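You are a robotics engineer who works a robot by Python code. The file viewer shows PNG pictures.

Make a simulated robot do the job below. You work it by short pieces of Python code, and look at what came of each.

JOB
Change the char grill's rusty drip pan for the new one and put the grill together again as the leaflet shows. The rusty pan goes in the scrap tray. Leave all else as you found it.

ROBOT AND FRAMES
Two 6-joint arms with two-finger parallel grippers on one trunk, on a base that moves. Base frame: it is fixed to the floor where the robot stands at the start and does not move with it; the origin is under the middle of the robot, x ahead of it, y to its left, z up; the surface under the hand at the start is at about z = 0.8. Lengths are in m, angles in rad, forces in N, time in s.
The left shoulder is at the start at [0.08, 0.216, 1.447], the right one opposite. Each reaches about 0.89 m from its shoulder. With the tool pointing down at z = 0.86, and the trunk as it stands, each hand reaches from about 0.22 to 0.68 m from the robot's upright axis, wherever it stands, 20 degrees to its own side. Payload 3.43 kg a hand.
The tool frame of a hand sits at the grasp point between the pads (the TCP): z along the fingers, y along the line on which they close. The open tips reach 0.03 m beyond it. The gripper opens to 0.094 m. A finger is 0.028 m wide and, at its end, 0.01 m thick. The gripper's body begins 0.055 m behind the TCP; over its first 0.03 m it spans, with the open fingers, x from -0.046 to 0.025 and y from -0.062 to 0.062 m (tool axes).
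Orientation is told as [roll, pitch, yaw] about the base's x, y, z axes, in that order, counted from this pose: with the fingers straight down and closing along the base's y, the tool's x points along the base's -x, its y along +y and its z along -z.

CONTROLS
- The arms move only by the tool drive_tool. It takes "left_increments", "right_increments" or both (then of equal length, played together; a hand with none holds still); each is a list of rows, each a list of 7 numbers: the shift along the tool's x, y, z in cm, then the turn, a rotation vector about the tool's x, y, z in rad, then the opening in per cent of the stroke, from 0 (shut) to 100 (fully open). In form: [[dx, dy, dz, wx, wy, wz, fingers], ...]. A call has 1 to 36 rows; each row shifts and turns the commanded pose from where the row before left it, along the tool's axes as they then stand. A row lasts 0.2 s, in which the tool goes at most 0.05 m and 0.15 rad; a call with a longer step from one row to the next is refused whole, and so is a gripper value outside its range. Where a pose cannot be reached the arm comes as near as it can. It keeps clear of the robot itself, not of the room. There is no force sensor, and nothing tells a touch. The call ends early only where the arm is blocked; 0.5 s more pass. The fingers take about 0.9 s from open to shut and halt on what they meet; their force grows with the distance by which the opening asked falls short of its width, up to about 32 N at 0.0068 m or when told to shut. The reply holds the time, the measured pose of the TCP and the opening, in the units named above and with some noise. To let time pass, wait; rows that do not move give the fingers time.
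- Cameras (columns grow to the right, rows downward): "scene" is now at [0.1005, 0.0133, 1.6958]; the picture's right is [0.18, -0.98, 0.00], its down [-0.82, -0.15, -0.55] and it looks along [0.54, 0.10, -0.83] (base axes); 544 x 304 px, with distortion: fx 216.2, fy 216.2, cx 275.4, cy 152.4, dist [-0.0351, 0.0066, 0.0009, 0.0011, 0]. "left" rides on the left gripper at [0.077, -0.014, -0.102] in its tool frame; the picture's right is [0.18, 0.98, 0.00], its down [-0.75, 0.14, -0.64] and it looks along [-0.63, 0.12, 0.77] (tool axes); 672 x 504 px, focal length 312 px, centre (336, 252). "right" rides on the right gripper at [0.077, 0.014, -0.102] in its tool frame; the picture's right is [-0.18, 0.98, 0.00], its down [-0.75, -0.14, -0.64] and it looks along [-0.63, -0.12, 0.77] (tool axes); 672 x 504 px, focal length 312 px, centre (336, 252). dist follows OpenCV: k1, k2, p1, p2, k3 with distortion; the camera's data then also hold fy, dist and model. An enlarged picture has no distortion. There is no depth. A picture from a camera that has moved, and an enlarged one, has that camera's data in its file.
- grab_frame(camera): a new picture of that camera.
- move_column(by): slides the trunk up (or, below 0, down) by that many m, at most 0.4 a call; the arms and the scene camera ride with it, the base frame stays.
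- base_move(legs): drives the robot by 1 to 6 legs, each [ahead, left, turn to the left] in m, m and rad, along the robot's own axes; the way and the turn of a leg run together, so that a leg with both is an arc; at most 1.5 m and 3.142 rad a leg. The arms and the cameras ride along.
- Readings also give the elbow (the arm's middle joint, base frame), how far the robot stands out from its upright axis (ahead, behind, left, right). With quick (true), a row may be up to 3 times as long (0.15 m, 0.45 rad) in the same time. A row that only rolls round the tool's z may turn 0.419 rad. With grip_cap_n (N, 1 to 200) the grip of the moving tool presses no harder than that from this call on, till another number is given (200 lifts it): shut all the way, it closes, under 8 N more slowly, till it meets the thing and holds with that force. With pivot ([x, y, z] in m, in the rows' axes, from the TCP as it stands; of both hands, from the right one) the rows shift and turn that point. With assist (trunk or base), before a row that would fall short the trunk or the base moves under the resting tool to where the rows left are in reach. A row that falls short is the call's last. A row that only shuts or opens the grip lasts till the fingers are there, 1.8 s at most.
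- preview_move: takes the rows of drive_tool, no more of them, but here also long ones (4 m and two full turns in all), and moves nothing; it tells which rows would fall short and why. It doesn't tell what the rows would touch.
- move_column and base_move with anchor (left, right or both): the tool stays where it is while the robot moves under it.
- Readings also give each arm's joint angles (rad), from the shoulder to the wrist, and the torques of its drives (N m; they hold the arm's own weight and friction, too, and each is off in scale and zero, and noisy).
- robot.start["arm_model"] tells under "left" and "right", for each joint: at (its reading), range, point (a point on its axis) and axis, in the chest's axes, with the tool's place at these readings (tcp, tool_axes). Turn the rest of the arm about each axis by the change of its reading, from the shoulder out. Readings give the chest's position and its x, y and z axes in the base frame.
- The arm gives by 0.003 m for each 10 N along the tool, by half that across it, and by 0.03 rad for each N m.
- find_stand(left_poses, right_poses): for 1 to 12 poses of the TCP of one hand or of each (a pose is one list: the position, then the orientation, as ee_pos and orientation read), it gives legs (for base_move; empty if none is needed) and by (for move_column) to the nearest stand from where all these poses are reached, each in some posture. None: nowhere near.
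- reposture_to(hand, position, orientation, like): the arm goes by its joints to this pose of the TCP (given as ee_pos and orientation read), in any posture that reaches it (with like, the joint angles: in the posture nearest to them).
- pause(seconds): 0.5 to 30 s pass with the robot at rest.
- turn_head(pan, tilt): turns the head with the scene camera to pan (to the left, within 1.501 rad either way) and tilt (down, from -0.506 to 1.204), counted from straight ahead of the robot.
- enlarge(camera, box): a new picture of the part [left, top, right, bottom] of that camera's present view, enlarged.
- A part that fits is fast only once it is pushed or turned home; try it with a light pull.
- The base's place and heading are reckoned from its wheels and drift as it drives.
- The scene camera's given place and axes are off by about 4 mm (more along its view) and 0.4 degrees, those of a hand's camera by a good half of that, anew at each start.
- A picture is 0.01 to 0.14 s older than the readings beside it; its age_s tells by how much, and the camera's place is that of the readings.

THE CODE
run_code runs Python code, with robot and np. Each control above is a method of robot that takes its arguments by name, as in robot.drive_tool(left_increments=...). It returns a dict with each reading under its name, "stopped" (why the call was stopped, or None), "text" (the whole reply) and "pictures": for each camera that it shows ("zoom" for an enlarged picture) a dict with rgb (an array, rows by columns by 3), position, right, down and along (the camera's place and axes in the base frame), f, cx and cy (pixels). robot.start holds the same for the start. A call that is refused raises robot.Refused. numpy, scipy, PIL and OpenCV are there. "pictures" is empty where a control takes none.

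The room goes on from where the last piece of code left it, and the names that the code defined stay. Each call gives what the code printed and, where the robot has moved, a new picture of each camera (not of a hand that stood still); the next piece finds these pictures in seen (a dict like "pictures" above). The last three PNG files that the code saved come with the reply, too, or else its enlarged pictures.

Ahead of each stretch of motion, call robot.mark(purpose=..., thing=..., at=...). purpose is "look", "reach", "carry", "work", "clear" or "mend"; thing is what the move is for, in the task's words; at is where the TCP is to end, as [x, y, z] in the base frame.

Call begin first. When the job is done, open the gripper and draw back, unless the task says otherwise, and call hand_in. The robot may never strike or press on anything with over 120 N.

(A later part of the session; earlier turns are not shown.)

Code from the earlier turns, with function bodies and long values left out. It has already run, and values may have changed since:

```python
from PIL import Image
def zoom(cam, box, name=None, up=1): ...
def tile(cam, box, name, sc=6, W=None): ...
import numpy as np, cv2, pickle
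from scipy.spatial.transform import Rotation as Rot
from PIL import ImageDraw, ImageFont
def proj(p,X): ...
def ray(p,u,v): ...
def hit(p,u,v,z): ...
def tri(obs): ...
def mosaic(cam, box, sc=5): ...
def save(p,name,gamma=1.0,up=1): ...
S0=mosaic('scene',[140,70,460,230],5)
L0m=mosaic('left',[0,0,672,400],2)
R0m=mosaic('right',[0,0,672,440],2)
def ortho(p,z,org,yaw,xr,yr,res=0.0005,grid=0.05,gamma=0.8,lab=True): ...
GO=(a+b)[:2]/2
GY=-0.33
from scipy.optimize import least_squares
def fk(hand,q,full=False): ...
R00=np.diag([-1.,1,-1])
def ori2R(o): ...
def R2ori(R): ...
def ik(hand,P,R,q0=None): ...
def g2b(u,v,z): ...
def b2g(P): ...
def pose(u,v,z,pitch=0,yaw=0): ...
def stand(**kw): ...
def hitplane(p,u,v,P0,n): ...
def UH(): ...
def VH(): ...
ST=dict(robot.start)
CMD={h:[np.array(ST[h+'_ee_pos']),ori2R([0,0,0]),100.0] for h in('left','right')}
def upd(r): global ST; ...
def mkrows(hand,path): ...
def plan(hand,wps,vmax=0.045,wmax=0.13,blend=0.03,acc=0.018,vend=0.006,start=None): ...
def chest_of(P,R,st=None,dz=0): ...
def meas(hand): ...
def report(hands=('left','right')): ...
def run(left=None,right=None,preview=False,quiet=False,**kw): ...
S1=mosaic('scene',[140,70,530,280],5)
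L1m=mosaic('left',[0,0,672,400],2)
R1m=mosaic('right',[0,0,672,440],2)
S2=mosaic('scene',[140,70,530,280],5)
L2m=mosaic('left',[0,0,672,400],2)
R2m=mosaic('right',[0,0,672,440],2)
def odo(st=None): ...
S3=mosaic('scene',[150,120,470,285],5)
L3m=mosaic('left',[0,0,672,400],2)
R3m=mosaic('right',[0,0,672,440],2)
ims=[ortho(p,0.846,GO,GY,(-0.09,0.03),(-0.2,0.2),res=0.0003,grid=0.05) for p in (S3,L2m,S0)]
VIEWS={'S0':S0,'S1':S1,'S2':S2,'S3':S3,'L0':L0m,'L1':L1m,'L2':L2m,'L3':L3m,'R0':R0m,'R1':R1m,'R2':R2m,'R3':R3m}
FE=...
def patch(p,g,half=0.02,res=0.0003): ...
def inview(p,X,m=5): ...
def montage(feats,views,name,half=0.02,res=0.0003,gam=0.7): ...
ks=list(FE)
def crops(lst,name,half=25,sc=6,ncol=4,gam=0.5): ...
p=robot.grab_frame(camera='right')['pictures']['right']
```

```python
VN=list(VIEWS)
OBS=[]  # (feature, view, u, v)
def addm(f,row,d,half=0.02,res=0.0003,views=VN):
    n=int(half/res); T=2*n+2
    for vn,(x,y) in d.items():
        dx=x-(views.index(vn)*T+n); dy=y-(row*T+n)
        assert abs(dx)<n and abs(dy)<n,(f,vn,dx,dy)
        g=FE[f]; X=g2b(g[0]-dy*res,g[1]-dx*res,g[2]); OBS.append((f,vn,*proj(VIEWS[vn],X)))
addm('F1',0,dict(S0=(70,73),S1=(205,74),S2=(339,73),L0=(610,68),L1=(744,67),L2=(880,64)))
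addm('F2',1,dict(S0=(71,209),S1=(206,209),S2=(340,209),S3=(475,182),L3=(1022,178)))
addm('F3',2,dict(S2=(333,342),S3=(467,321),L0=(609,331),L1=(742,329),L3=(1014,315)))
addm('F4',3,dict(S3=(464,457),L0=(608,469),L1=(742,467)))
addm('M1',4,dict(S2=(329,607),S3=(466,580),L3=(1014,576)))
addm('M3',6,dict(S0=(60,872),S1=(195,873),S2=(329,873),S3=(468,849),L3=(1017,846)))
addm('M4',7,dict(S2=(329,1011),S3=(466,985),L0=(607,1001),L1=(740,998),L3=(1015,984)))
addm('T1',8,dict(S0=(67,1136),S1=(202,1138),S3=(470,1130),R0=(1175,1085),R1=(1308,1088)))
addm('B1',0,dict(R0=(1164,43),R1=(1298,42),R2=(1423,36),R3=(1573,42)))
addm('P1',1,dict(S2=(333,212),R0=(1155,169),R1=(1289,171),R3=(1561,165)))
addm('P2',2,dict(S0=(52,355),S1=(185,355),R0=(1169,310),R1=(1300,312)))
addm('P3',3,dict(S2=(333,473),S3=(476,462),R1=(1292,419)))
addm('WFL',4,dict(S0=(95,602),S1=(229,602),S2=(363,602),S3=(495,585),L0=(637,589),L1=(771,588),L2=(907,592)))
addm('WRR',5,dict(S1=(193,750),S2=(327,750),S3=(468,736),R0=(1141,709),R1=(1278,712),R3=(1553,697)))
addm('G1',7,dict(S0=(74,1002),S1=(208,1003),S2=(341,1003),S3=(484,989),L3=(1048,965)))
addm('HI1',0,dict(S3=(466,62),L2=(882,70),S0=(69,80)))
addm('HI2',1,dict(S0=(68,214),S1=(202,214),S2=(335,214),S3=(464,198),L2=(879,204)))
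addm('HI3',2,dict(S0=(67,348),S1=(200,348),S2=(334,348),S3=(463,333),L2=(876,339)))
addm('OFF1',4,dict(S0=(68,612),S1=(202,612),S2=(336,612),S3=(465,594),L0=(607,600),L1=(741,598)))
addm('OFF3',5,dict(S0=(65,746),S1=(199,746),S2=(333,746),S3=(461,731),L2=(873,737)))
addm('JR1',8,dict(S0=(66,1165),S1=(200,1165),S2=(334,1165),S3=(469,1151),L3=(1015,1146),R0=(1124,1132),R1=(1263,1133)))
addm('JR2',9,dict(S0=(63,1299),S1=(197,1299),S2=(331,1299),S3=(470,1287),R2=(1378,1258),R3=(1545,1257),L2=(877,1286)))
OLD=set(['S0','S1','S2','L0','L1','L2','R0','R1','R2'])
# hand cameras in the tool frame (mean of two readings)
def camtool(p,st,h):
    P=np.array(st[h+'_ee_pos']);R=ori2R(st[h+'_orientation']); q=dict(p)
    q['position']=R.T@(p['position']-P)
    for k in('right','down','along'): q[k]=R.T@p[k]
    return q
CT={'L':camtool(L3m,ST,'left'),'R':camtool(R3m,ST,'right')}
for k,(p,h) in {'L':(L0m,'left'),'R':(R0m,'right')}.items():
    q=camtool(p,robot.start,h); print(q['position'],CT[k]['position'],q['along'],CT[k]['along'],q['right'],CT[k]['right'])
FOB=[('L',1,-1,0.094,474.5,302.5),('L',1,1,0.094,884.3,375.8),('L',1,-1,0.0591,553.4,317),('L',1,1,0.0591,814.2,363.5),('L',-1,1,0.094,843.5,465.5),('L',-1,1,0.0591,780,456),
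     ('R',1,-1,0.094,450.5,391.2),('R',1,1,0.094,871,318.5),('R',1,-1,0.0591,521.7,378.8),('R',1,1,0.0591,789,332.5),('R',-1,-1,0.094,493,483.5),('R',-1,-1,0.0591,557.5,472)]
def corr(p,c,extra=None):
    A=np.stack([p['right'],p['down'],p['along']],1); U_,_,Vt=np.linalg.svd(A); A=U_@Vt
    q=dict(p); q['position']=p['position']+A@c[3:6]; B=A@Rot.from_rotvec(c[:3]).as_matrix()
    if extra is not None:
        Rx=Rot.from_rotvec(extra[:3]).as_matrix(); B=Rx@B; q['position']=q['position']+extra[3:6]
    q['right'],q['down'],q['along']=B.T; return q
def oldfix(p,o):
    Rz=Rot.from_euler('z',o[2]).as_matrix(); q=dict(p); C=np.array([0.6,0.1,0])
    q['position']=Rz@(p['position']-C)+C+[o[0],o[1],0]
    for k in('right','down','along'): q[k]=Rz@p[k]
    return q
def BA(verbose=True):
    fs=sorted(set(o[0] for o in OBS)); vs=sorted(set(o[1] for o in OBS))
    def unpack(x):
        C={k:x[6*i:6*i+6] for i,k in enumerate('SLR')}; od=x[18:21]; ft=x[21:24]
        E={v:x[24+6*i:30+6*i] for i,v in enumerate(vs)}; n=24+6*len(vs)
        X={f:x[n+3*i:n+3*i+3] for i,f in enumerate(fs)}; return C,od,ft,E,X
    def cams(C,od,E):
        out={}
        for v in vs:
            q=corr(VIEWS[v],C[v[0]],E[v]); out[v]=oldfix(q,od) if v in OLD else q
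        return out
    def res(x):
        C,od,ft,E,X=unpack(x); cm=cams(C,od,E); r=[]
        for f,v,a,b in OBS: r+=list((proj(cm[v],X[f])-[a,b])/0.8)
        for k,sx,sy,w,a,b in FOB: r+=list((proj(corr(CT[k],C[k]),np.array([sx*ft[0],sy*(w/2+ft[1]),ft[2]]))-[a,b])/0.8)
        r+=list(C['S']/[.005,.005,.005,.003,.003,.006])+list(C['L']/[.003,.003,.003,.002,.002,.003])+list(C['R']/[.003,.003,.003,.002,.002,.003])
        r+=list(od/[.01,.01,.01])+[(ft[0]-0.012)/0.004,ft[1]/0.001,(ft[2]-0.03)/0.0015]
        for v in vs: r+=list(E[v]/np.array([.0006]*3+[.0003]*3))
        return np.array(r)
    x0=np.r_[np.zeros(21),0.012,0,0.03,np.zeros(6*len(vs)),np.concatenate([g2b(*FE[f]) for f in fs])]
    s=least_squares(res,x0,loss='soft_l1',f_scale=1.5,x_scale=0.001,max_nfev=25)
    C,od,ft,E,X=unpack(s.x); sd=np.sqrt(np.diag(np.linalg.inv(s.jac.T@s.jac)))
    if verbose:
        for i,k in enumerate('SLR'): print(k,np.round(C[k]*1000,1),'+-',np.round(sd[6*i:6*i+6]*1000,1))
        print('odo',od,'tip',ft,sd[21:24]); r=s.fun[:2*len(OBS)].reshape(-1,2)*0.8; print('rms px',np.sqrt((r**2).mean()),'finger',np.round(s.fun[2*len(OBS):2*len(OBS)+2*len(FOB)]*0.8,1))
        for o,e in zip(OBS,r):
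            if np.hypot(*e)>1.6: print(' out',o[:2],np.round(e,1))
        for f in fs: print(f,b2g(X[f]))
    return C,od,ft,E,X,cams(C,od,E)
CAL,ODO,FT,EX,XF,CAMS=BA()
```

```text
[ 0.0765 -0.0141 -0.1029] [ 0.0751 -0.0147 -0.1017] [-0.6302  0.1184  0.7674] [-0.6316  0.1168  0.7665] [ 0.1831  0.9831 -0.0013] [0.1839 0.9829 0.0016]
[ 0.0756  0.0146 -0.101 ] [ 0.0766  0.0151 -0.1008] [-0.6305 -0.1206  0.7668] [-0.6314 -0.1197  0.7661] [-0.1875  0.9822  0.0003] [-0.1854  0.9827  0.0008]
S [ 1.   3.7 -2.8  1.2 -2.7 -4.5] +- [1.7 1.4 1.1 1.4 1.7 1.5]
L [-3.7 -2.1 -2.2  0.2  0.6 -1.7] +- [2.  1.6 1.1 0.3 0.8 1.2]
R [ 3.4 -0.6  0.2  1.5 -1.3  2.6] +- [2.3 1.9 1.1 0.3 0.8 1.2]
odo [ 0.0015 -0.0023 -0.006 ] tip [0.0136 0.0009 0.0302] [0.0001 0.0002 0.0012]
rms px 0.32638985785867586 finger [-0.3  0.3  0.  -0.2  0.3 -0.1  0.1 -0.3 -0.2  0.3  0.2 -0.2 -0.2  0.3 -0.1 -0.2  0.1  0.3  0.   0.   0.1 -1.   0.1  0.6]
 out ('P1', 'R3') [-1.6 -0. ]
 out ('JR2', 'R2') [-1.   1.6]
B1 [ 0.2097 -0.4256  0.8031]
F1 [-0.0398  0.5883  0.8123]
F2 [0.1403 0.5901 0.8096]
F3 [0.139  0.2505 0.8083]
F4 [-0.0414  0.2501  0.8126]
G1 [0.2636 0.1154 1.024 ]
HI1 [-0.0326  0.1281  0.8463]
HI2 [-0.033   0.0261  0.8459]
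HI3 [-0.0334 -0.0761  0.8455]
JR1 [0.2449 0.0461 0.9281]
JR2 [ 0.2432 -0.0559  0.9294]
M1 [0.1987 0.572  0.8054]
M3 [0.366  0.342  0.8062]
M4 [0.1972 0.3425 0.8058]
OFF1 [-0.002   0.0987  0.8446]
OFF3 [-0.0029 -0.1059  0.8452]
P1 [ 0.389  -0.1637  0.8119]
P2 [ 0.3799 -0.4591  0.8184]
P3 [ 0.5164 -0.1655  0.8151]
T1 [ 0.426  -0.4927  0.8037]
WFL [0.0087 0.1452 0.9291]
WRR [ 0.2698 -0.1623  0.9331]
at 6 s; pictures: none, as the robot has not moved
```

```python
def nominal(s):
    a=0.1857; t=0.6965
    rad=np.array([np.cos(a),s*np.sin(a),0]); pos=0.078*rad+[0,0,-0.102]
    along=-np.sin(t)*rad+np.cos(t)*np.array([0,0,1.]); right=np.array([-s*np.sin(a),np.cos(a),0]); down=np.cross(along,right)
    return dict(position=pos,right=right,down=down,along=along)
for k,s in(('L',-1),('R',1)):
    CT[k].update(nominal(s)); print(nominal(s))
def tcp_from(p,k):
    A=np.stack([p['right'],p['down'],p['along']],1); U_,_,Vt=np.linalg.svd(A); A=U_@Vt
    n=CT[k]; B=np.stack([n['right'],n['down'],n['along']],1); R=A@B.T
    return p['position']-R@n['position'],R
for v in('L0','L1','L2','L3','R0','R1','R2','R3'):
    P,R=tcp_from(VIEWS[v],v[0]); print(v,P,R2ori(R))
CAL,ODO,FT,EX,XF,CAMS=BA()
ortho(CAMS['S3'],0.929,GO,GY,(-0.05,0.32),(-0.22,0.22),res=0.0004,grid=0.05,gamma=0.7).save('a.png')
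ortho(CAMS['R3'],0.929,GO,GY,(-0.05,0.32),(-0.22,0.22),res=0.0004,grid=0.05,gamma=0.7).save('b.png')
ortho(CAMS['L1'],0.929,GO,GY,(-0.05,0.32),(-0.22,0.22),res=0.0004,grid=0.05,gamma=0.7).save('c.png')
```

```text
{'position': array([ 0.0767, -0.0144, -0.102 ]), 'right': array([0.1846, 0.9828, 0.    ]), 'down': array([-0.7539,  0.1416, -0.6415]), 'along': array([-0.6305,  0.1184,  0.7671])}
{'position': array([ 0.0767,  0.0144, -0.102 ]), 'right': array([-0.1846,  0.9828,  0.    ]), 'down': array([-0.7539, -0.1416, -0.6415]), 'along': array([-0.6305, -0.1184,  0.7671])}
L0 [0.557  0.3134 1.0227] [ 0.0002  0.0006 -0.0005]
L1 [0.5573 0.3134 1.0775] [-0.0008 -0.0003  0.    ]
L2 [0.3998 0.27   1.0214] [-0.0001 -0.0021 -0.0014]
L3 [0.6867 0.3834 1.0217] [ 0.0016 -0.0022 -0.3308]
R0 [ 0.5993 -0.1029  1.0003] [-0.0014 -0.0014  0.    ]
R1 [ 0.6    -0.104   1.0548] [0.     0.0008 0.0003]
R2 [ 0.413  -0.2212  1.02  ] [-0.0004  0.0028  0.0045]
R3 [ 0.5398 -0.0845  1.0208] [-0.0001  0.0007 -0.3278]
S [ 0.5  3.5 -1.3  1.7 -3.7 -1.7] +- [1.7 1.4 1.1 1.4 1.7 1.5]
L [-2.3 -2.1 -0.9 -0.6  2.1 -0.5] +- [1.9 1.6 1.1 0.3 0.8 1.2]
R [ 2.3 -0.3  1.7  1.9 -1.7  3.3] +- [2.2 1.9 1.1 0.3 0.8 1.2]
odo [ 0.0017 -0.0023 -0.0061] tip [0.0136 0.0009 0.0299] [0.0001 0.0002 0.0012]
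rms px 0.33377593997145494 finger [-0.5  0.6 -0.  -0.4  0.2  0.2  0.  -0.4 -0.1  0.3  0.2 -0.1 -0.2  0.5 -0.2 -0.6  0.2  0.3 -0.  -0.2  0.1 -0.9  0.2  0.5]
 out ('P1', 'R3') [-1.6  0. ]
 out ('JR2', 'R2') [-1.   1.5]
B1 [ 0.2101 -0.4248  0.8023]
F1 [-0.0377  0.5876  0.813 ]
F2 [0.1419 0.5889 0.8103]
F3 [0.1401 0.2501 0.8092]
F4 [-0.0396  0.2501  0.8131]
G1 [0.2645 0.1151 1.0238]
HI1 [-0.0311  0.1282  0.8468]
HI2 [-0.0316  0.0265  0.8466]
HI3 [-0.0322 -0.0754  0.8461]
JR1 [0.2455 0.0461 0.9282]
JR2 [ 0.2437 -0.0556  0.9293]
M1 [0.2003 0.571  0.8059]
M3 [0.3666 0.3411 0.8067]
M4 [0.1983 0.3418 0.8065]
OFF1 [-0.0004  0.0989  0.8449]
OFF3 [-0.0018 -0.1052  0.8458]
P1 [ 0.3886 -0.1633  0.8126]
P2 [ 0.3794 -0.4578  0.8184]
P3 [ 0.5157 -0.1652  0.8158]
T1 [ 0.4255 -0.4913  0.8038]
WFL [0.0104 0.1454 0.9291]
WRR [ 0.2703 -0.1618  0.9326]
at 6 s; pictures: a.png, b.png, c.png
```

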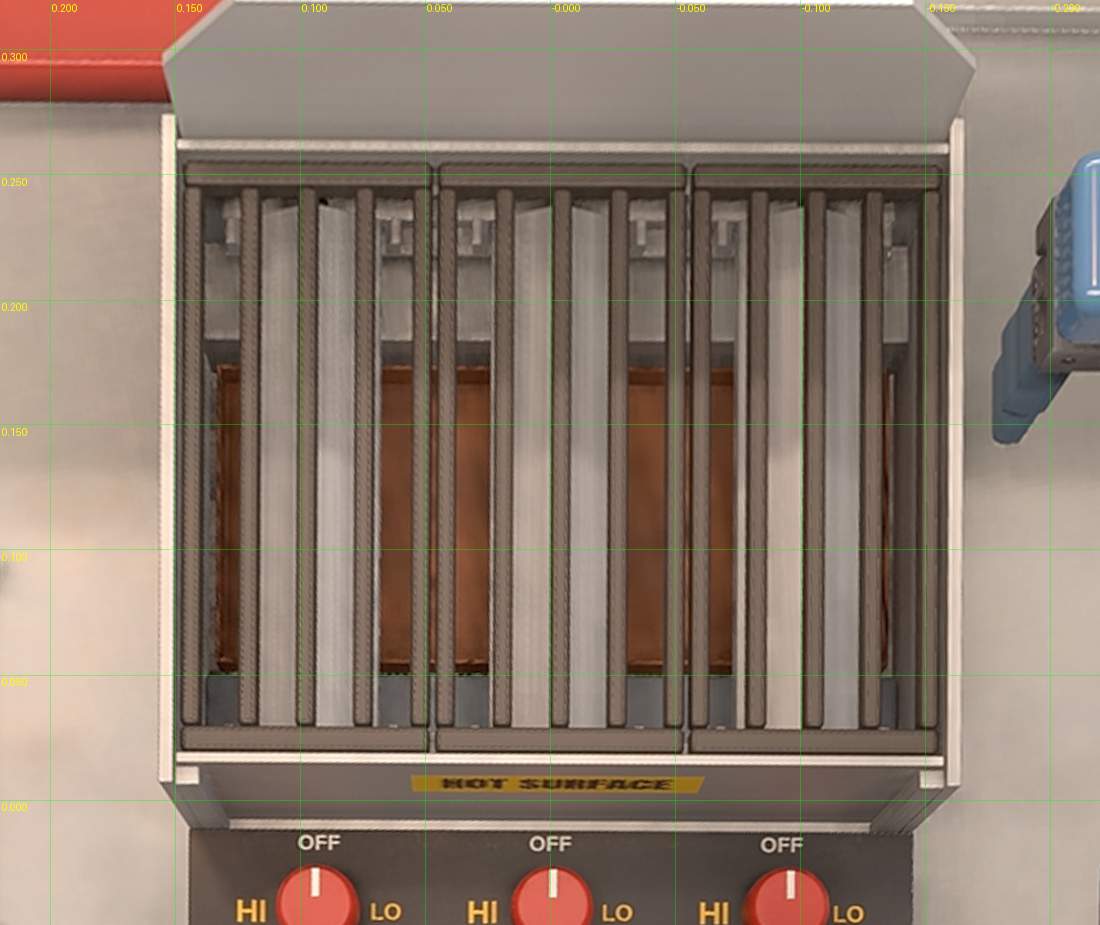

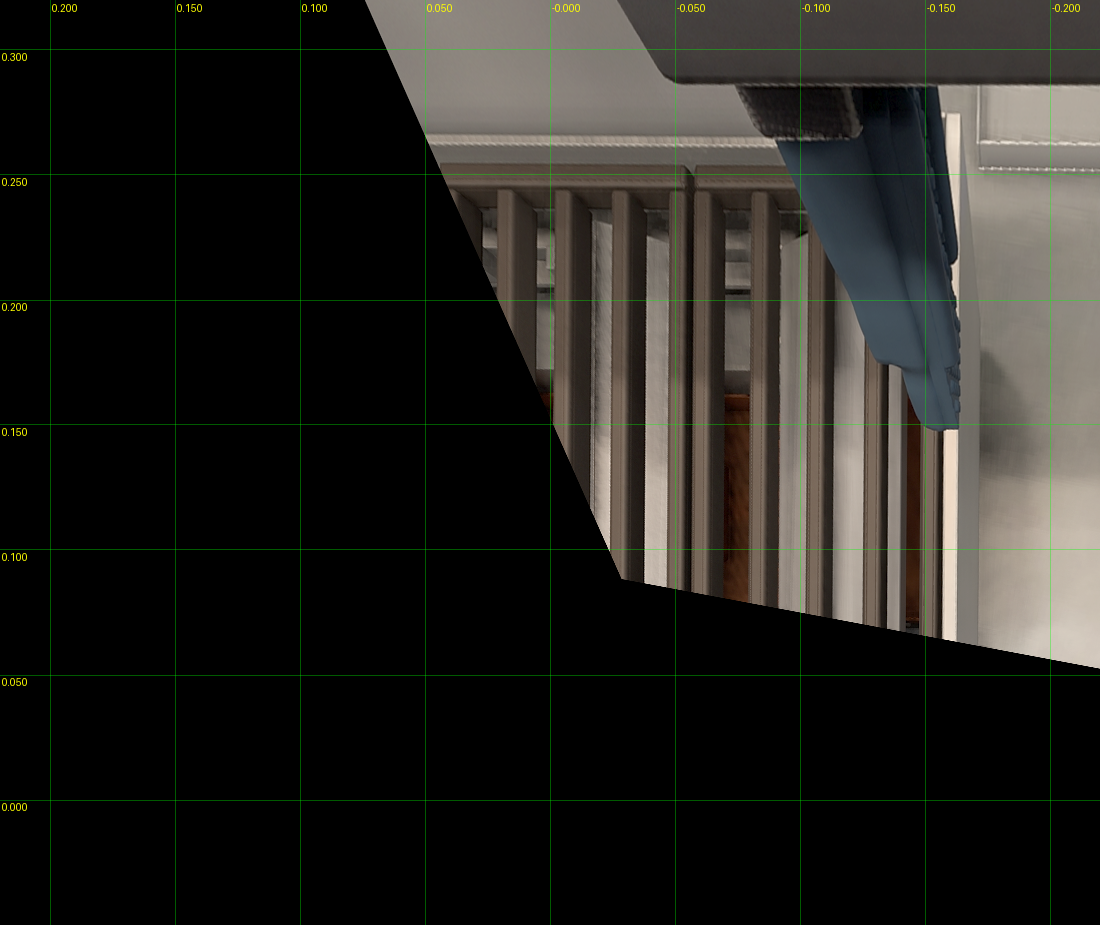

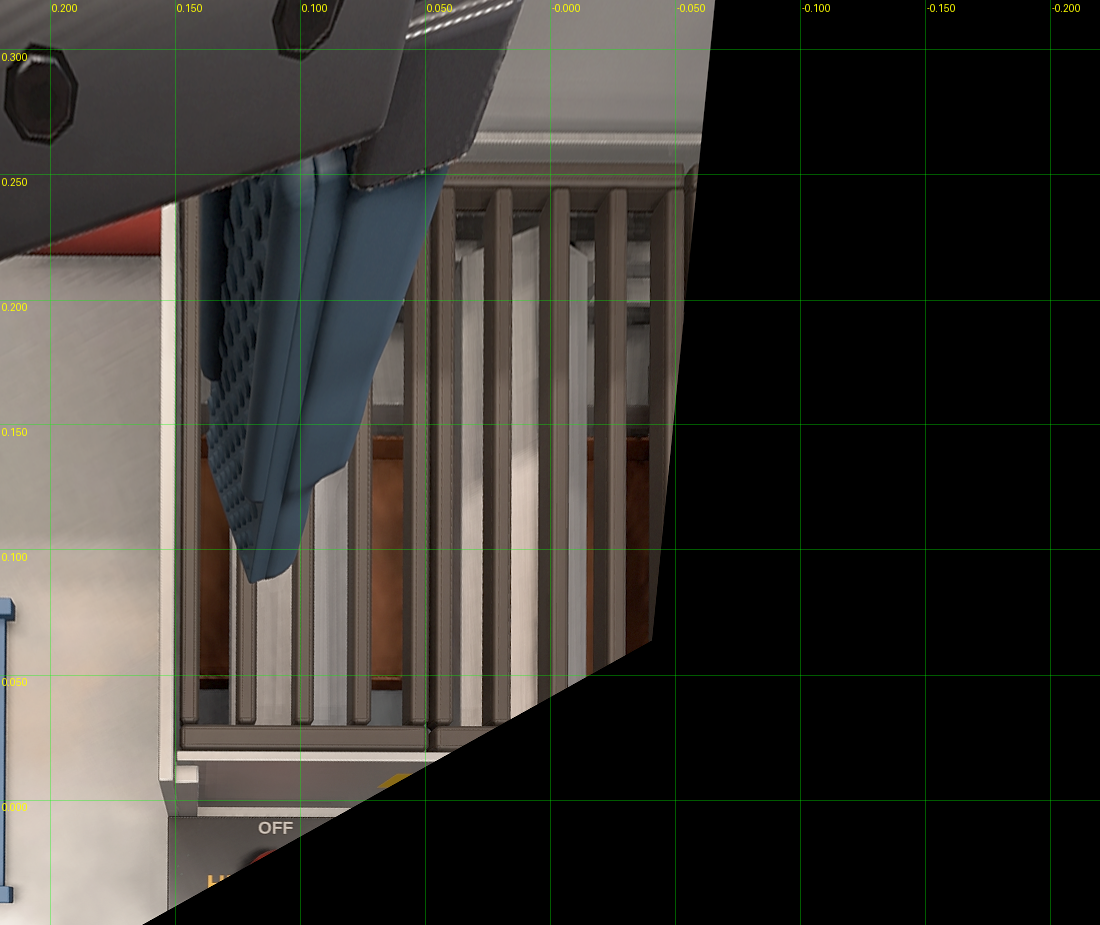

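```python
q=corr(CT['L'],CAL['L'])
for px in [(553,317),(530,313),(512,316),(500,330),(487,366),(448,372),(420,425),(372,520)]:
    print(px,hitplane(q,*px,np.array([0.0136,0,0]),np.array([1.,0,0]))+[0,0.0591/2,0])
FEB={f:g2b(*FE[f]) for f in FE}
GO=g2b(0.007,-0.004,0)[:2]; GY=-0.334
for f in FE: FE[f]=tuple(b2g(XF.get(f,FEB[f])))
def cal(p,cam): return corr(p,CAL[{'scene':'S','left':'L','right':'R'}[cam]])
def RG(yaw=0,pitch=0,roll=0): return ori2R([roll,pitch,GY+yaw])
def reach(hand,u,v,z,dzc=0,**k):
    q,e=ik(hand,*chest_of(g2b(u,v,z),RG(**k),dz=dzc)); return round(e*1000,1)
for f in('F1','F2','F3','F4','M1','M3','M4','B1','P1','P3'): print(f,np.round(FE[f],4))
for h,pts in {'left':[(0.13,0.102,0.945),(0.13,0,0.945),(0.13,-0.102,0.945),(0.13,-0.102,1.02),(0.13,0,1.02),(0.13,0,0.87),(0.04,0.54,0.835),(0.04,0.31,0.835),(0.27,0.38,0.835),(0.27,0.46,0.835),(0.27,0.54,0.835),(0.22,0.25,0.835)],
              'right':[(0.13,0,0.945),(0.13,0.102,0.945),(0.13,0.102,0.88),(0.13,0,1.02),(0.02,-0.25,0.83),(0.02,-0.39,0.83),(0.24,-0.23,0.83),(0.24,-0.33,0.83)]}.items():
    for p in pts: print(h,p,reach(h,*p),reach(h,*p,dzc=-0.03))
ortho(CAMS['S3'],0.803,GO,GY,(-0.15,0.6),(-0.85,0.7),res=0.001,grid=0.1).save('a.png')
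print('leaflet top-left',b2g(tri([(CAMS['S0'],1279,529),(CAMS['S3'],1413,413)])[0]),'bottom-left',b2g(hit(CAMS['S3'],1313,716,0.802)))
```

```text
(553, 317) [ 0.0136 -0.001   0.0299]
(530, 313) [ 0.0136 -0.0061  0.0299]
(512, 316) [ 0.0136 -0.0095  0.0268]
(500, 330) [ 0.0136 -0.0105  0.0193]
(487, 366) [ 0.0136 -0.0096  0.0038]
(448, 372) [ 0.0136 -0.0157 -0.0007]
(420, 425) [ 0.0136 -0.0153 -0.0184]
(372, 520) [ 0.0136 -0.0146 -0.0414]
F1 [-0.0471  0.5914  0.813 ]
F2 [0.1325 0.5934 0.8103]
F3 [0.1321 0.2546 0.8092]
F4 [-0.0477  0.254   0.8131]
M1 [0.191  0.5757 0.8059]
M3 [0.3582 0.3466 0.8067]
M4 [0.1899 0.3466 0.8065]
B1 [ 0.2048 -0.42    0.8023]
P1 [ 0.3823 -0.1578  0.8126]
P3 [ 0.5093 -0.1591  0.8158]
left (0.13, 0.102, 0.945) 0.0 0.0
left (0.13, 0, 0.945) 0.0 0.0
left (0.13, -0.102, 0.945) 0.0 0.0
left (0.13, -0.102, 1.02) 0.0 0.0
left (0.13, 0, 1.02) 0.0 0.0
left (0.13, 0, 0.87) 0.0 0.0
left (0.04, 0.54, 0.835) 0.0 0.0
left (0.04, 0.31, 0.835) 0.0 0.0
left (0.27, 0.38, 0.835) 0.0 0.0
left (0.27, 0.46, 0.835) 15.9 0.0
left (0.27, 0.54, 0.835) 41.9 25.2
left (0.22, 0.25, 0.835) 0.0 0.0
right (0.13, 0, 0.945) 0.0 0.0
right (0.13, 0.102, 0.945) 0.0 0.0
right (0.13, 0.102, 0.88) 0.0 0.0
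right (0.13, 0, 1.02) 0.0 5.3
right (0.02, -0.25, 0.83) 0.0 0.0
right (0.02, -0.39, 0.83) 0.0 0.0
right (0.24, -0.23, 0.83) 0.0 0.0
right (0.24, -0.33, 0.83) 0.0 0.0
leaflet top-left [ 0.1693 -0.4341  1.0605] bottom-left [ 0.0238 -0.479   0.802 ]
at 6 s; pictures: a.png
```

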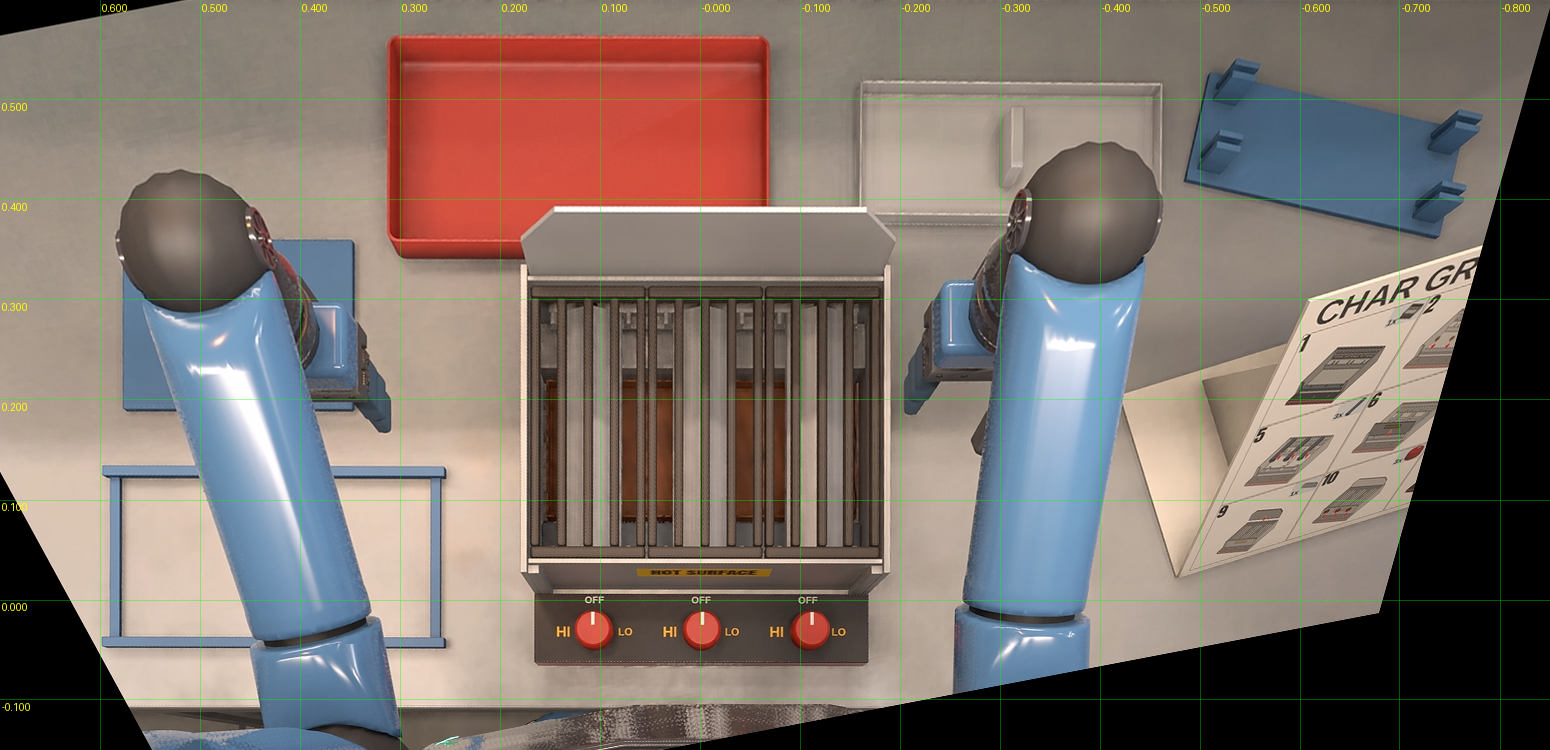

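```python
def tcpm(h,pics=None):
    """measured TCP: mean of the reading and of what the hand camera's place gives"""
    P,R=meas(h); p=robot.grab_frame(camera=h)['pictures'][h]; P2,R2=tcp_from(p,h[0].upper())
    return (P+P2)/2, Rot.from_matrix(np.array([R,R2])).mean().as_matrix()
def resync(h,keepR=False):
    P,R=tcpm(h); CMD[h][0]=P
    if not keepR: CMD[h][1]=R
A=np.array(ST['chest axes']).T; U_,_,Vt=np.linalg.svd(A); A=U_@Vt
for h in CMD:
    resync(h,True); CMD[h][1]=A@R00; print(h,b2g(CMD[h][0]),R2ori(CMD[h][1]),R2ori(tcpm(h)[1]))
def W(u,v,z,**k): return dict(P=g2b(u,v,z),**k)
def mark(p,t,g): robot.mark(purpose=p,thing=t,at=[round(float(x),4) for x in g2b(*g)])
def look(cam,sc=2,box=None):
    box=box or {'scene':[150,120,470,285],'left':[0,0,672,400],'right':[0,0,672,440]}[cam]
    return cal(mosaic(cam,box,5 if cam=='scene' and sc==2 else sc),cam)
def foot(im,h,xr,yr,res,col=(255,0,255)):
    P,R=tcpm(h); w=ST[h+'_width']; d=ImageDraw.Draw(im)
    for s in(-1,1):
        pts=[b2g(P+R@np.array([x,s*y,0.03])) for x,y in((.014,w/2),(.014,w/2+.0107),(-.014,w/2+.0107),(-.014,w/2),(.014,w/2))]
        d.line([((yr[1]-p[1])/res,(xr[1]-p[0])/res) for p in pts],fill=col)
    return im
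def top(p,z,xr,yr,name,res=0.0003,h=None,grid=0.02,gamma=0.7):
    im=ortho(p,z,GO,GY,xr,yr,res=res,grid=grid,gamma=gamma)
    if h: foot(im,h,xr,yr,res)
    if name: im.save(name)
    return im
def where(h):
    P,R=tcpm(h); e=Rot.from_matrix(R@RG().T).as_rotvec(); g=b2g(P)
    print(h,'at',g,'roll,pitch,yaw',np.round([e@UH(),e@VH(),e[2]],4),'minus cmd mm',np.round((g-b2g(CMD[h][0]))*1000,1),'w',ST[h+'_width']); return g
mark('reach','left grate',(0.130,0.102,0.943))
p=plan('left',[W(0.130,0.102,1.005,R=RG(),b=0.03),W(0.130,0.102,0.974,v=0.02)])
run(p,preview=True); run(p); where('left')
L4=look('left'); top(L4,0.929,(-0.02,0.28),(-0.04,0.2),'a.png',h='left')
```

```text
left [0.1105 0.2946 1.0218] [ 0.0018 -0.0014 -0.3303] [ 0.0023 -0.0016 -0.3304]
right [ 0.1258 -0.1961  1.0213] [ 0.0018 -0.0014 -0.3303] [ 0.0005  0.0013 -0.3274]
Traceback (most recent call last):
  File "code23", line 32, in <module>
    p=plan('left',[W(0.130,0.102,1.005,R=RG(),b=0.03),W(0.130,0.102,0.974,v=0.02)])
                                                      ~^^^^^^^^^^^^^^^^^^^^^^^^^^
TypeError: W() got multiple values for argument 'v'
at 6 s; pictures: none, as the robot has not moved
```

```python
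def W(a,b_,c,**k): return dict(P=g2b(a,b_,c),**k)
p=plan('left',[W(0.130,0.102,1.005,R=RG(),b=0.03),W(0.130,0.102,0.974,v=0.02)])
run(p,preview=True); run(p); where('left')
L4=look('left'); top(L4,0.929,(-0.02,0.28),(-0.04,0.2),'a.png',h='left')
```

```text
8 rows: every row is in reach
left g [0.1306 0.1046 0.9714] err mm(u,v,z) [ 0.6  2.6 -2.6] rot err [0.001 0.001 0.004] w 0.0591
t 7.8 chest z 1.4999 stopped None
left at [0.1299 0.1046 0.9723] roll,pitch,yaw [0.0016 0.0009 0.0034] minus cmd mm [-0.1  2.6 -1.7] w 0.0591
at 8 s; pictures: scene, left, a.png
```

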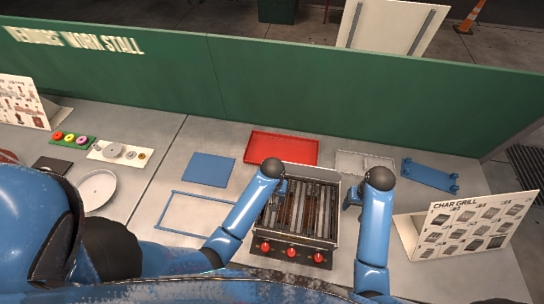

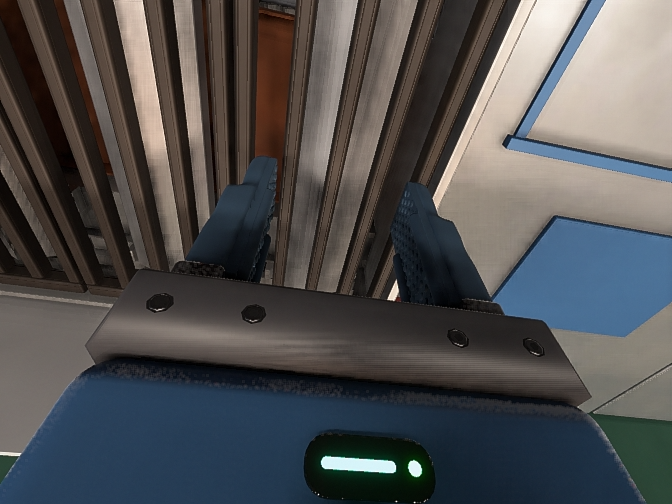

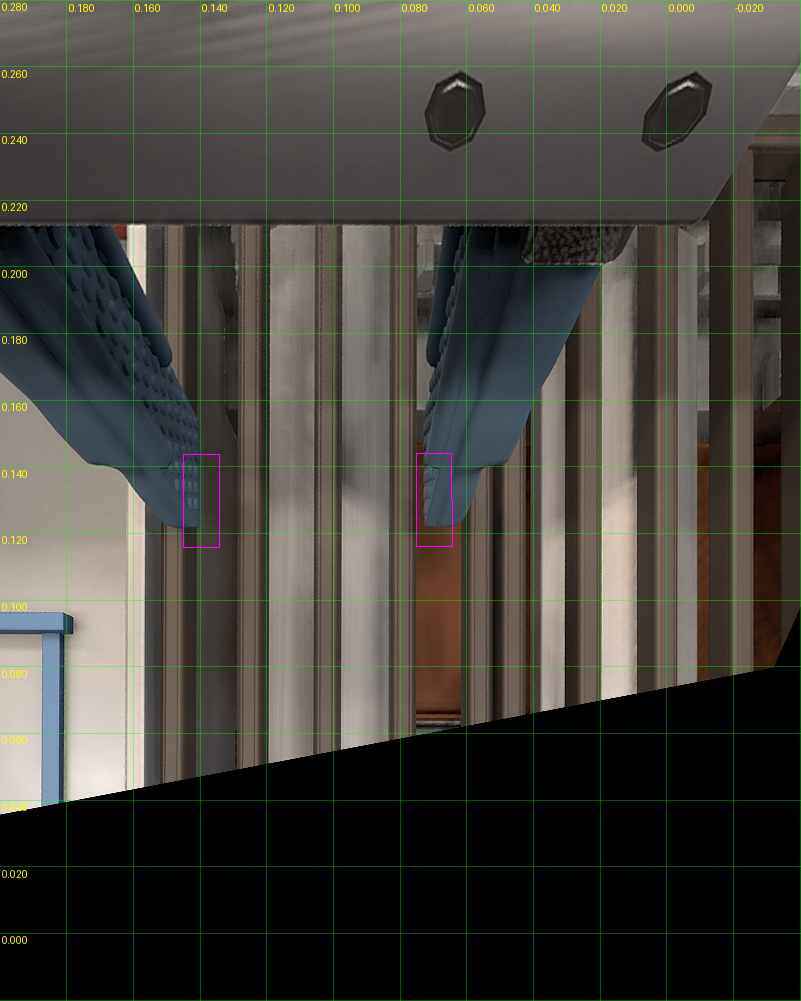

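```python
p=plan('left',[W(0.130,0.0996,0.964,v=0.01)])
run(p); where('left')
L5=look('left'); top(L5,0.929,(0.04,0.22),(0.02,0.18),'a.png',res=0.0002,h='left')
```

```text
left g [0.1301 0.1016 0.9642] err mm(u,v,z) [0.1 2.  0.2] rot err [0.001 0.001 0.004] w 0.0591
t 8.4 chest z 1.4998 stopped None
left at [0.1304 0.1019 0.9637] roll,pitch,yaw [0.0012 0.0002 0.004 ] minus cmd mm [ 0.4  2.3 -0.3] w 0.0591
at 8 s; pictures: scene, left, a.png
```

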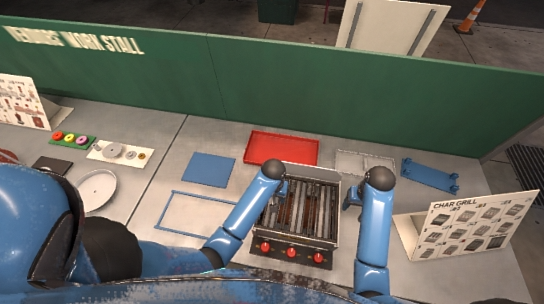

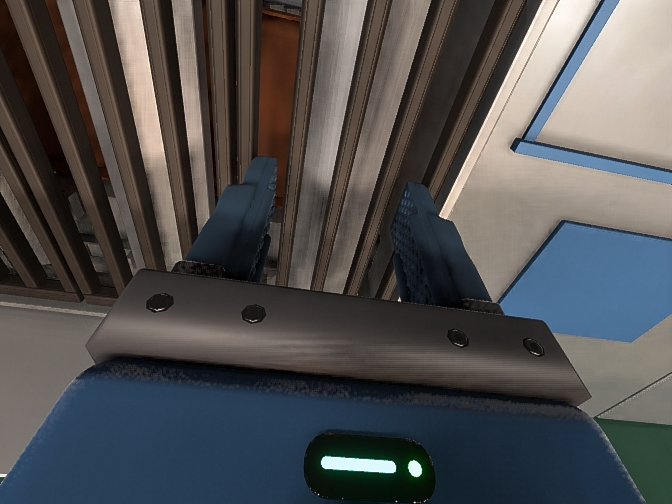

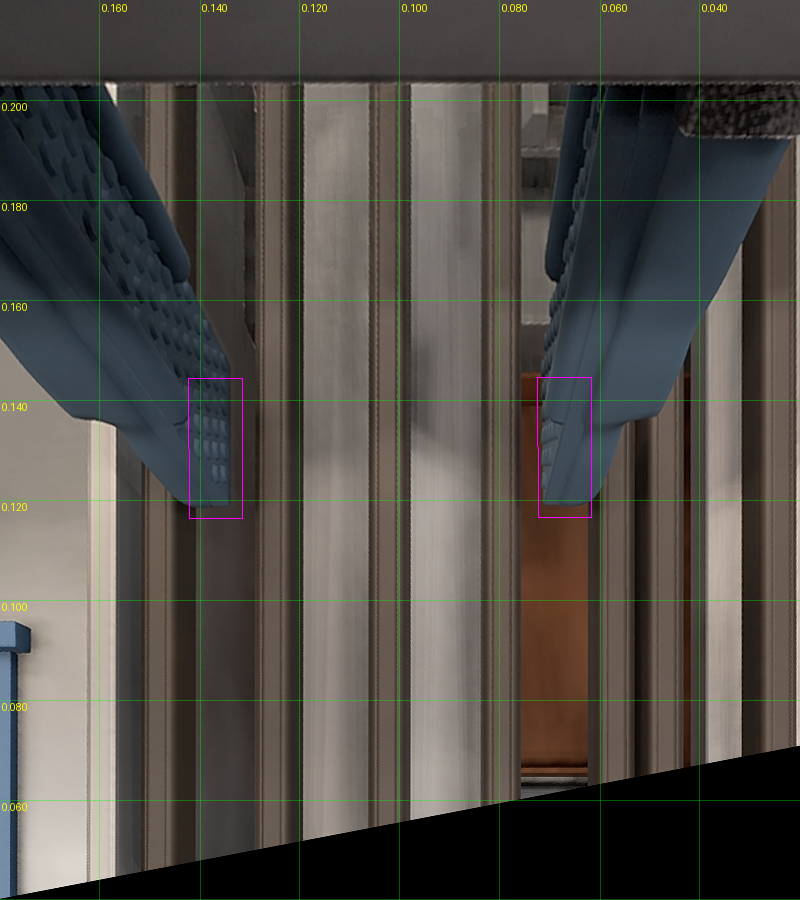

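```python
_plan=plan
def plan(hand,wps,**k):
    """as before, but the opening steps to each leg's value at the leg's start"""
    st=k.get('start') or CMD[hand]
    idx=_plan(hand,[{**w,'o':i+1.0} for i,w in enumerate(wps)],**{**k,'start':(st[0],st[1],0.0)})
    os_=[];o=st[2]
    for w in wps: o=w.get('o',o); os_.append(o)
    return [(P,R,os_[min(len(wps)-1,max(0,int(np.ceil(t-1e-6))-1))]) for P,R,t in idx]
def grip(path_or_hand,o,n=1):
    last=CMD[path_or_hand] if isinstance(path_or_hand,str) else path_or_hand[-1]
    return [(last[0],last[1],o)]*n
p=plan('left',[W(0.130,0.1000,0.943,v=0.012)])
run(p); g=where('left')
if abs(g[2]-0.943)<0.002:
    run(grip('left',44)); where('left')
    L6=look('left'); save(L6,'a.png',0.7)
```

```text
left g [0.1304 0.1012 0.9422] err mm(u,v,z) [ 0.4  1.2 -0.8] rot err [0.001 0.001 0.004] w 0.0591
t 9.3 chest z 1.4998 stopped None
left at [0.1307 0.1015 0.943 ] roll,pitch,yaw [0.0016 0.0004 0.0037] minus cmd mm [ 0.7  1.5 -0. ] w 0.0591
left g [0.1304 0.1014 0.9419] err mm(u,v,z) [ 0.4  1.4 -1.1] rot err [0.001 0.001 0.004] w 0.054
t 10.0 chest z 1.4998 stopped None
left at [0.1307 0.1016 0.9427] roll,pitch,yaw [0.0019 0.0006 0.0037] minus cmd mm [ 0.7  1.6 -0.3] w 0.054
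at 10 s; pictures: scene, left, a.png
```

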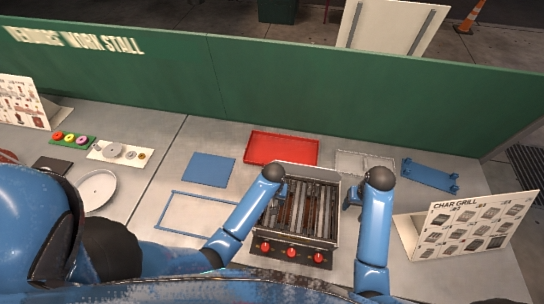

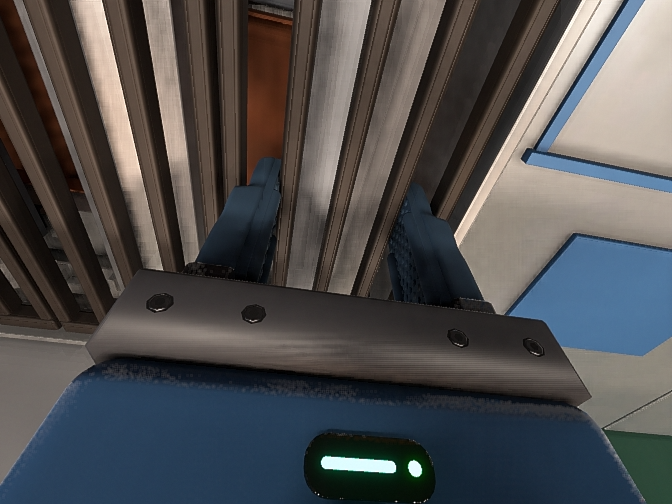

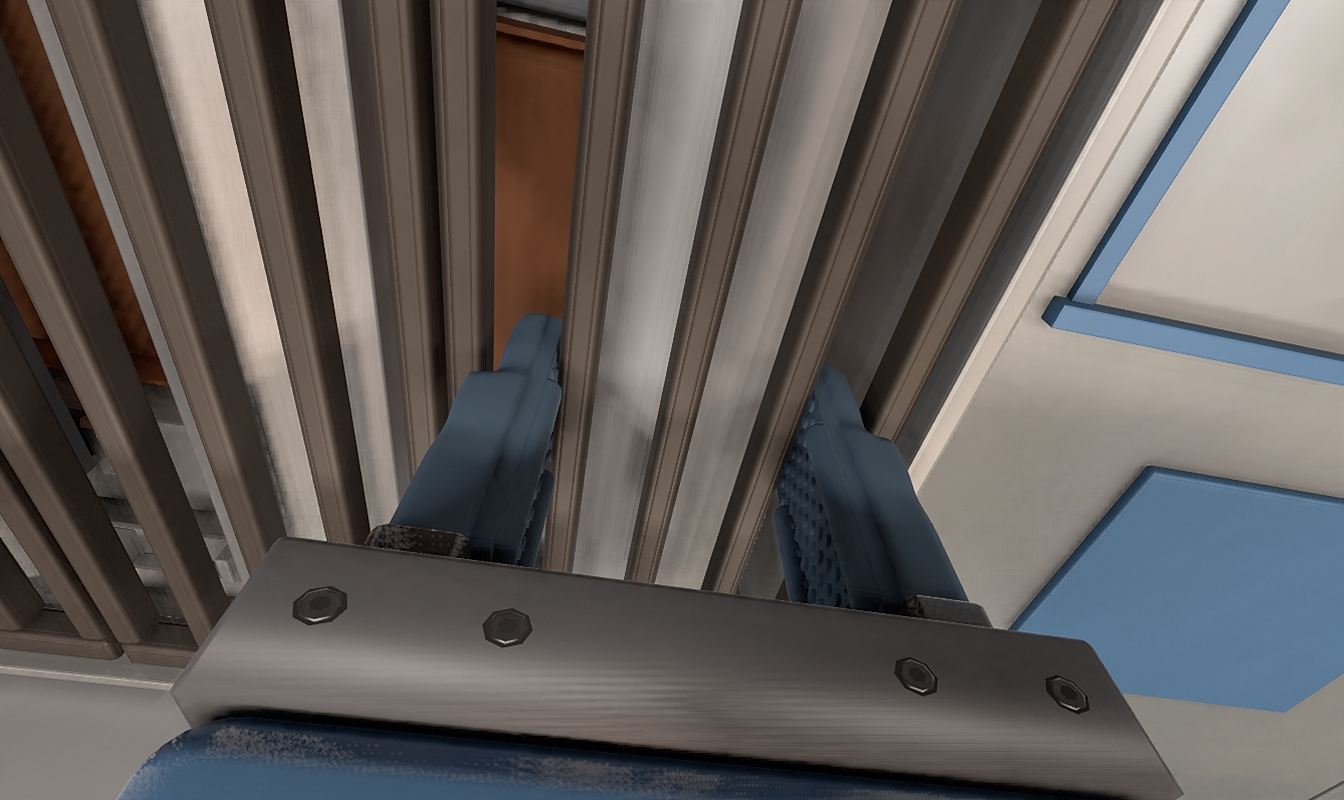

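```python
LOG={}
def rec(k,h):
    P,R=tcpm(h); LOG[k]=dict(g=b2g(P),R=R,cmd=b2g(CMD[h][0]),cmdR=CMD[h][1].copy(),w=ST[h+'_width'],tq=np.array(ST[h+'_joint torques']))
rec('grateL_in','left')
mark('carry','left grate',(0.045,0.535,0.836))
run(plan('left',[W(0.130,0.1005,0.980,v=0.02)])); where('left'); print(LOG['grateL_in']['tq'],ST['left_joint torques'])
L7=look('left'); save(L7,'a.png',0.7)
save(look('scene',box=[230,150,360,260]),'b.png',0.7,1.6)
```

```text
left g [0.132  0.1014 0.9797] err mm(u,v,z) [ 2.   0.9 -0.3] rot err [0.001 0.001 0.004] w 0.041
t 11.1 chest z 1.5007 stopped None
left at [0.1322 0.1022 0.9801] roll,pitch,yaw [0.0022 0.     0.0036] minus cmd mm [2.2 1.7 0.1] w 0.041
[ 0.42  9.71  2.12  6.16 -0.05  0.11 -0.03] [0.53, 9.65, 2.18, 5.73, -0.14, 0.08, -0.03]
at 11 s; pictures: scene, left, a.png, b.png
```

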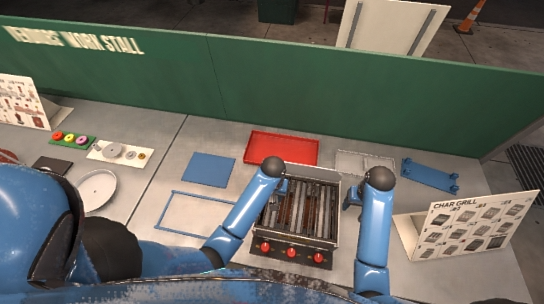

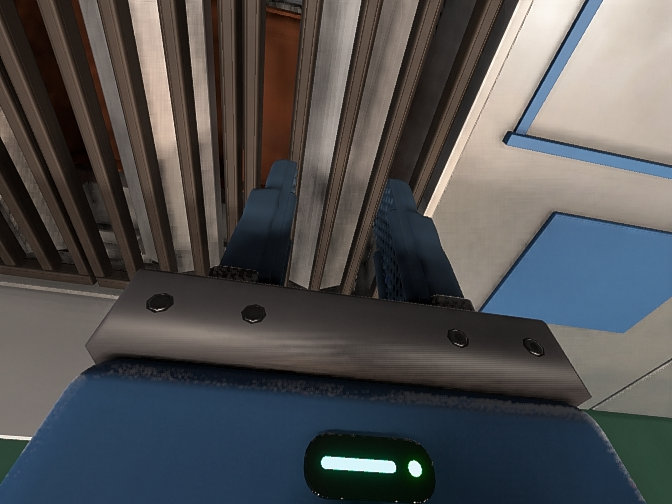

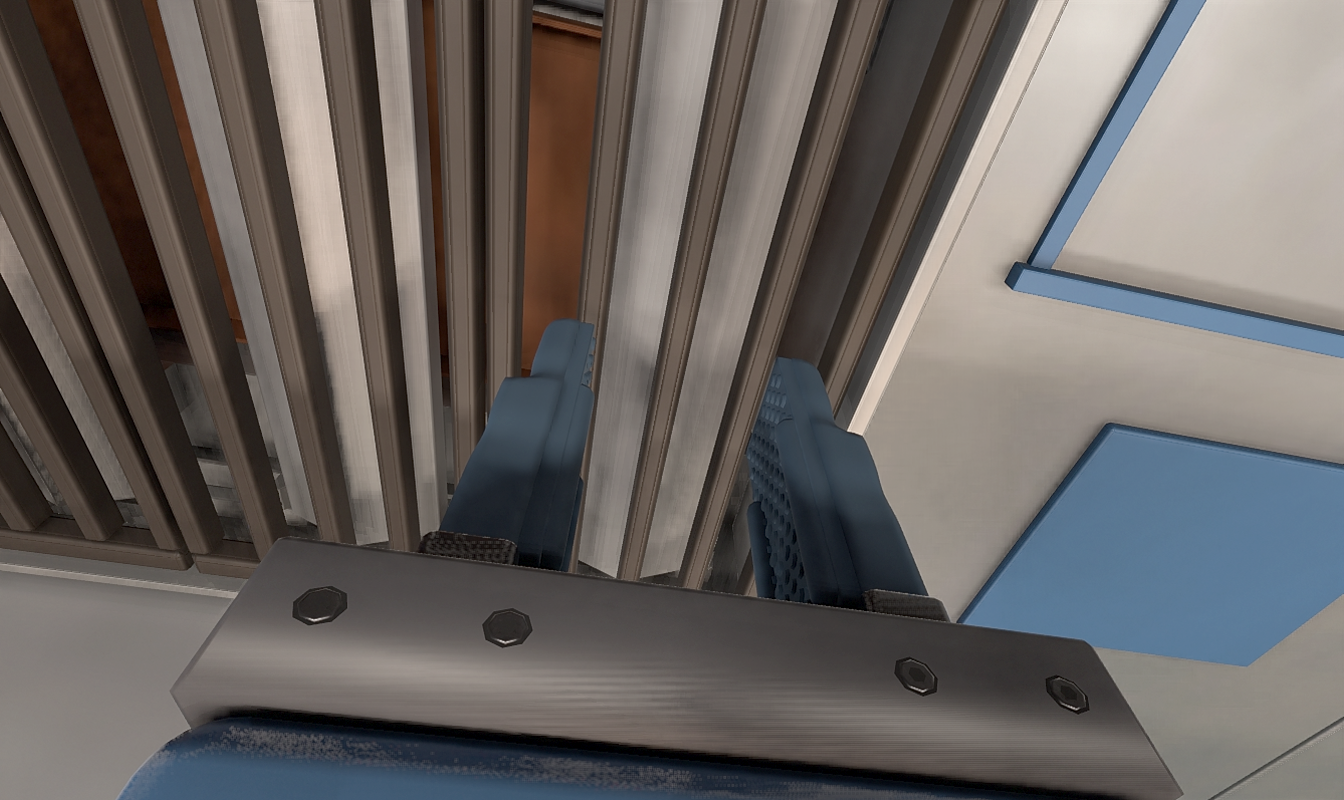

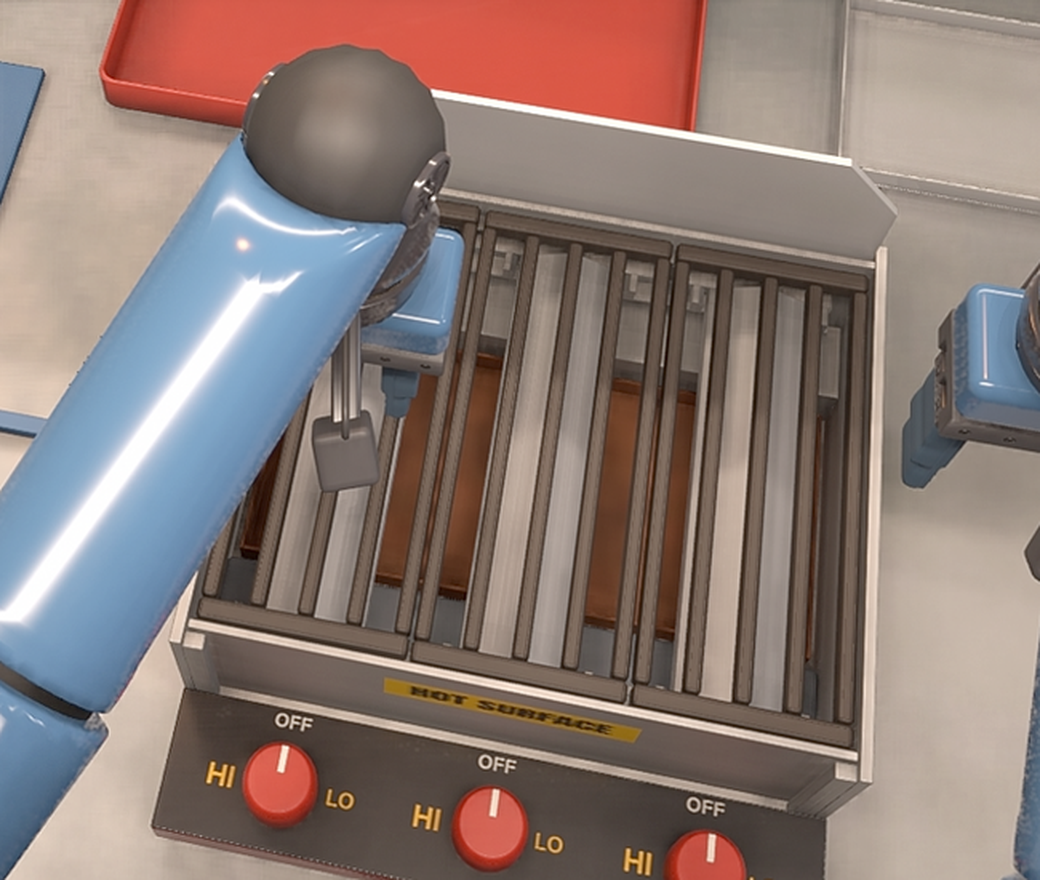

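```python
S4=look('scene')
ims=[np.array(top(p,0.929,(-0.01,0.27),(0.02,0.17),None,res=0.0003,grid=0.02)) for p in (CAMS['S3'],S4,L7)]
Image.fromarray(np.hstack(ims)).save('a.png')
ims=[np.array(top(p,0.929,(0.08,0.18),(0.04,0.17),None,res=0.0002,grid=0.01)) for p in (L5,L6,L7)]
Image.fromarray(np.hstack(ims)).save('b.png')
crops([(L6,(555,370)),(L6,(815,420))],'c.png',half=90,sc=4,ncol=2,gam=0.6)
```

```text
at 11 s; pictures: a.png, b.png, c.png
```

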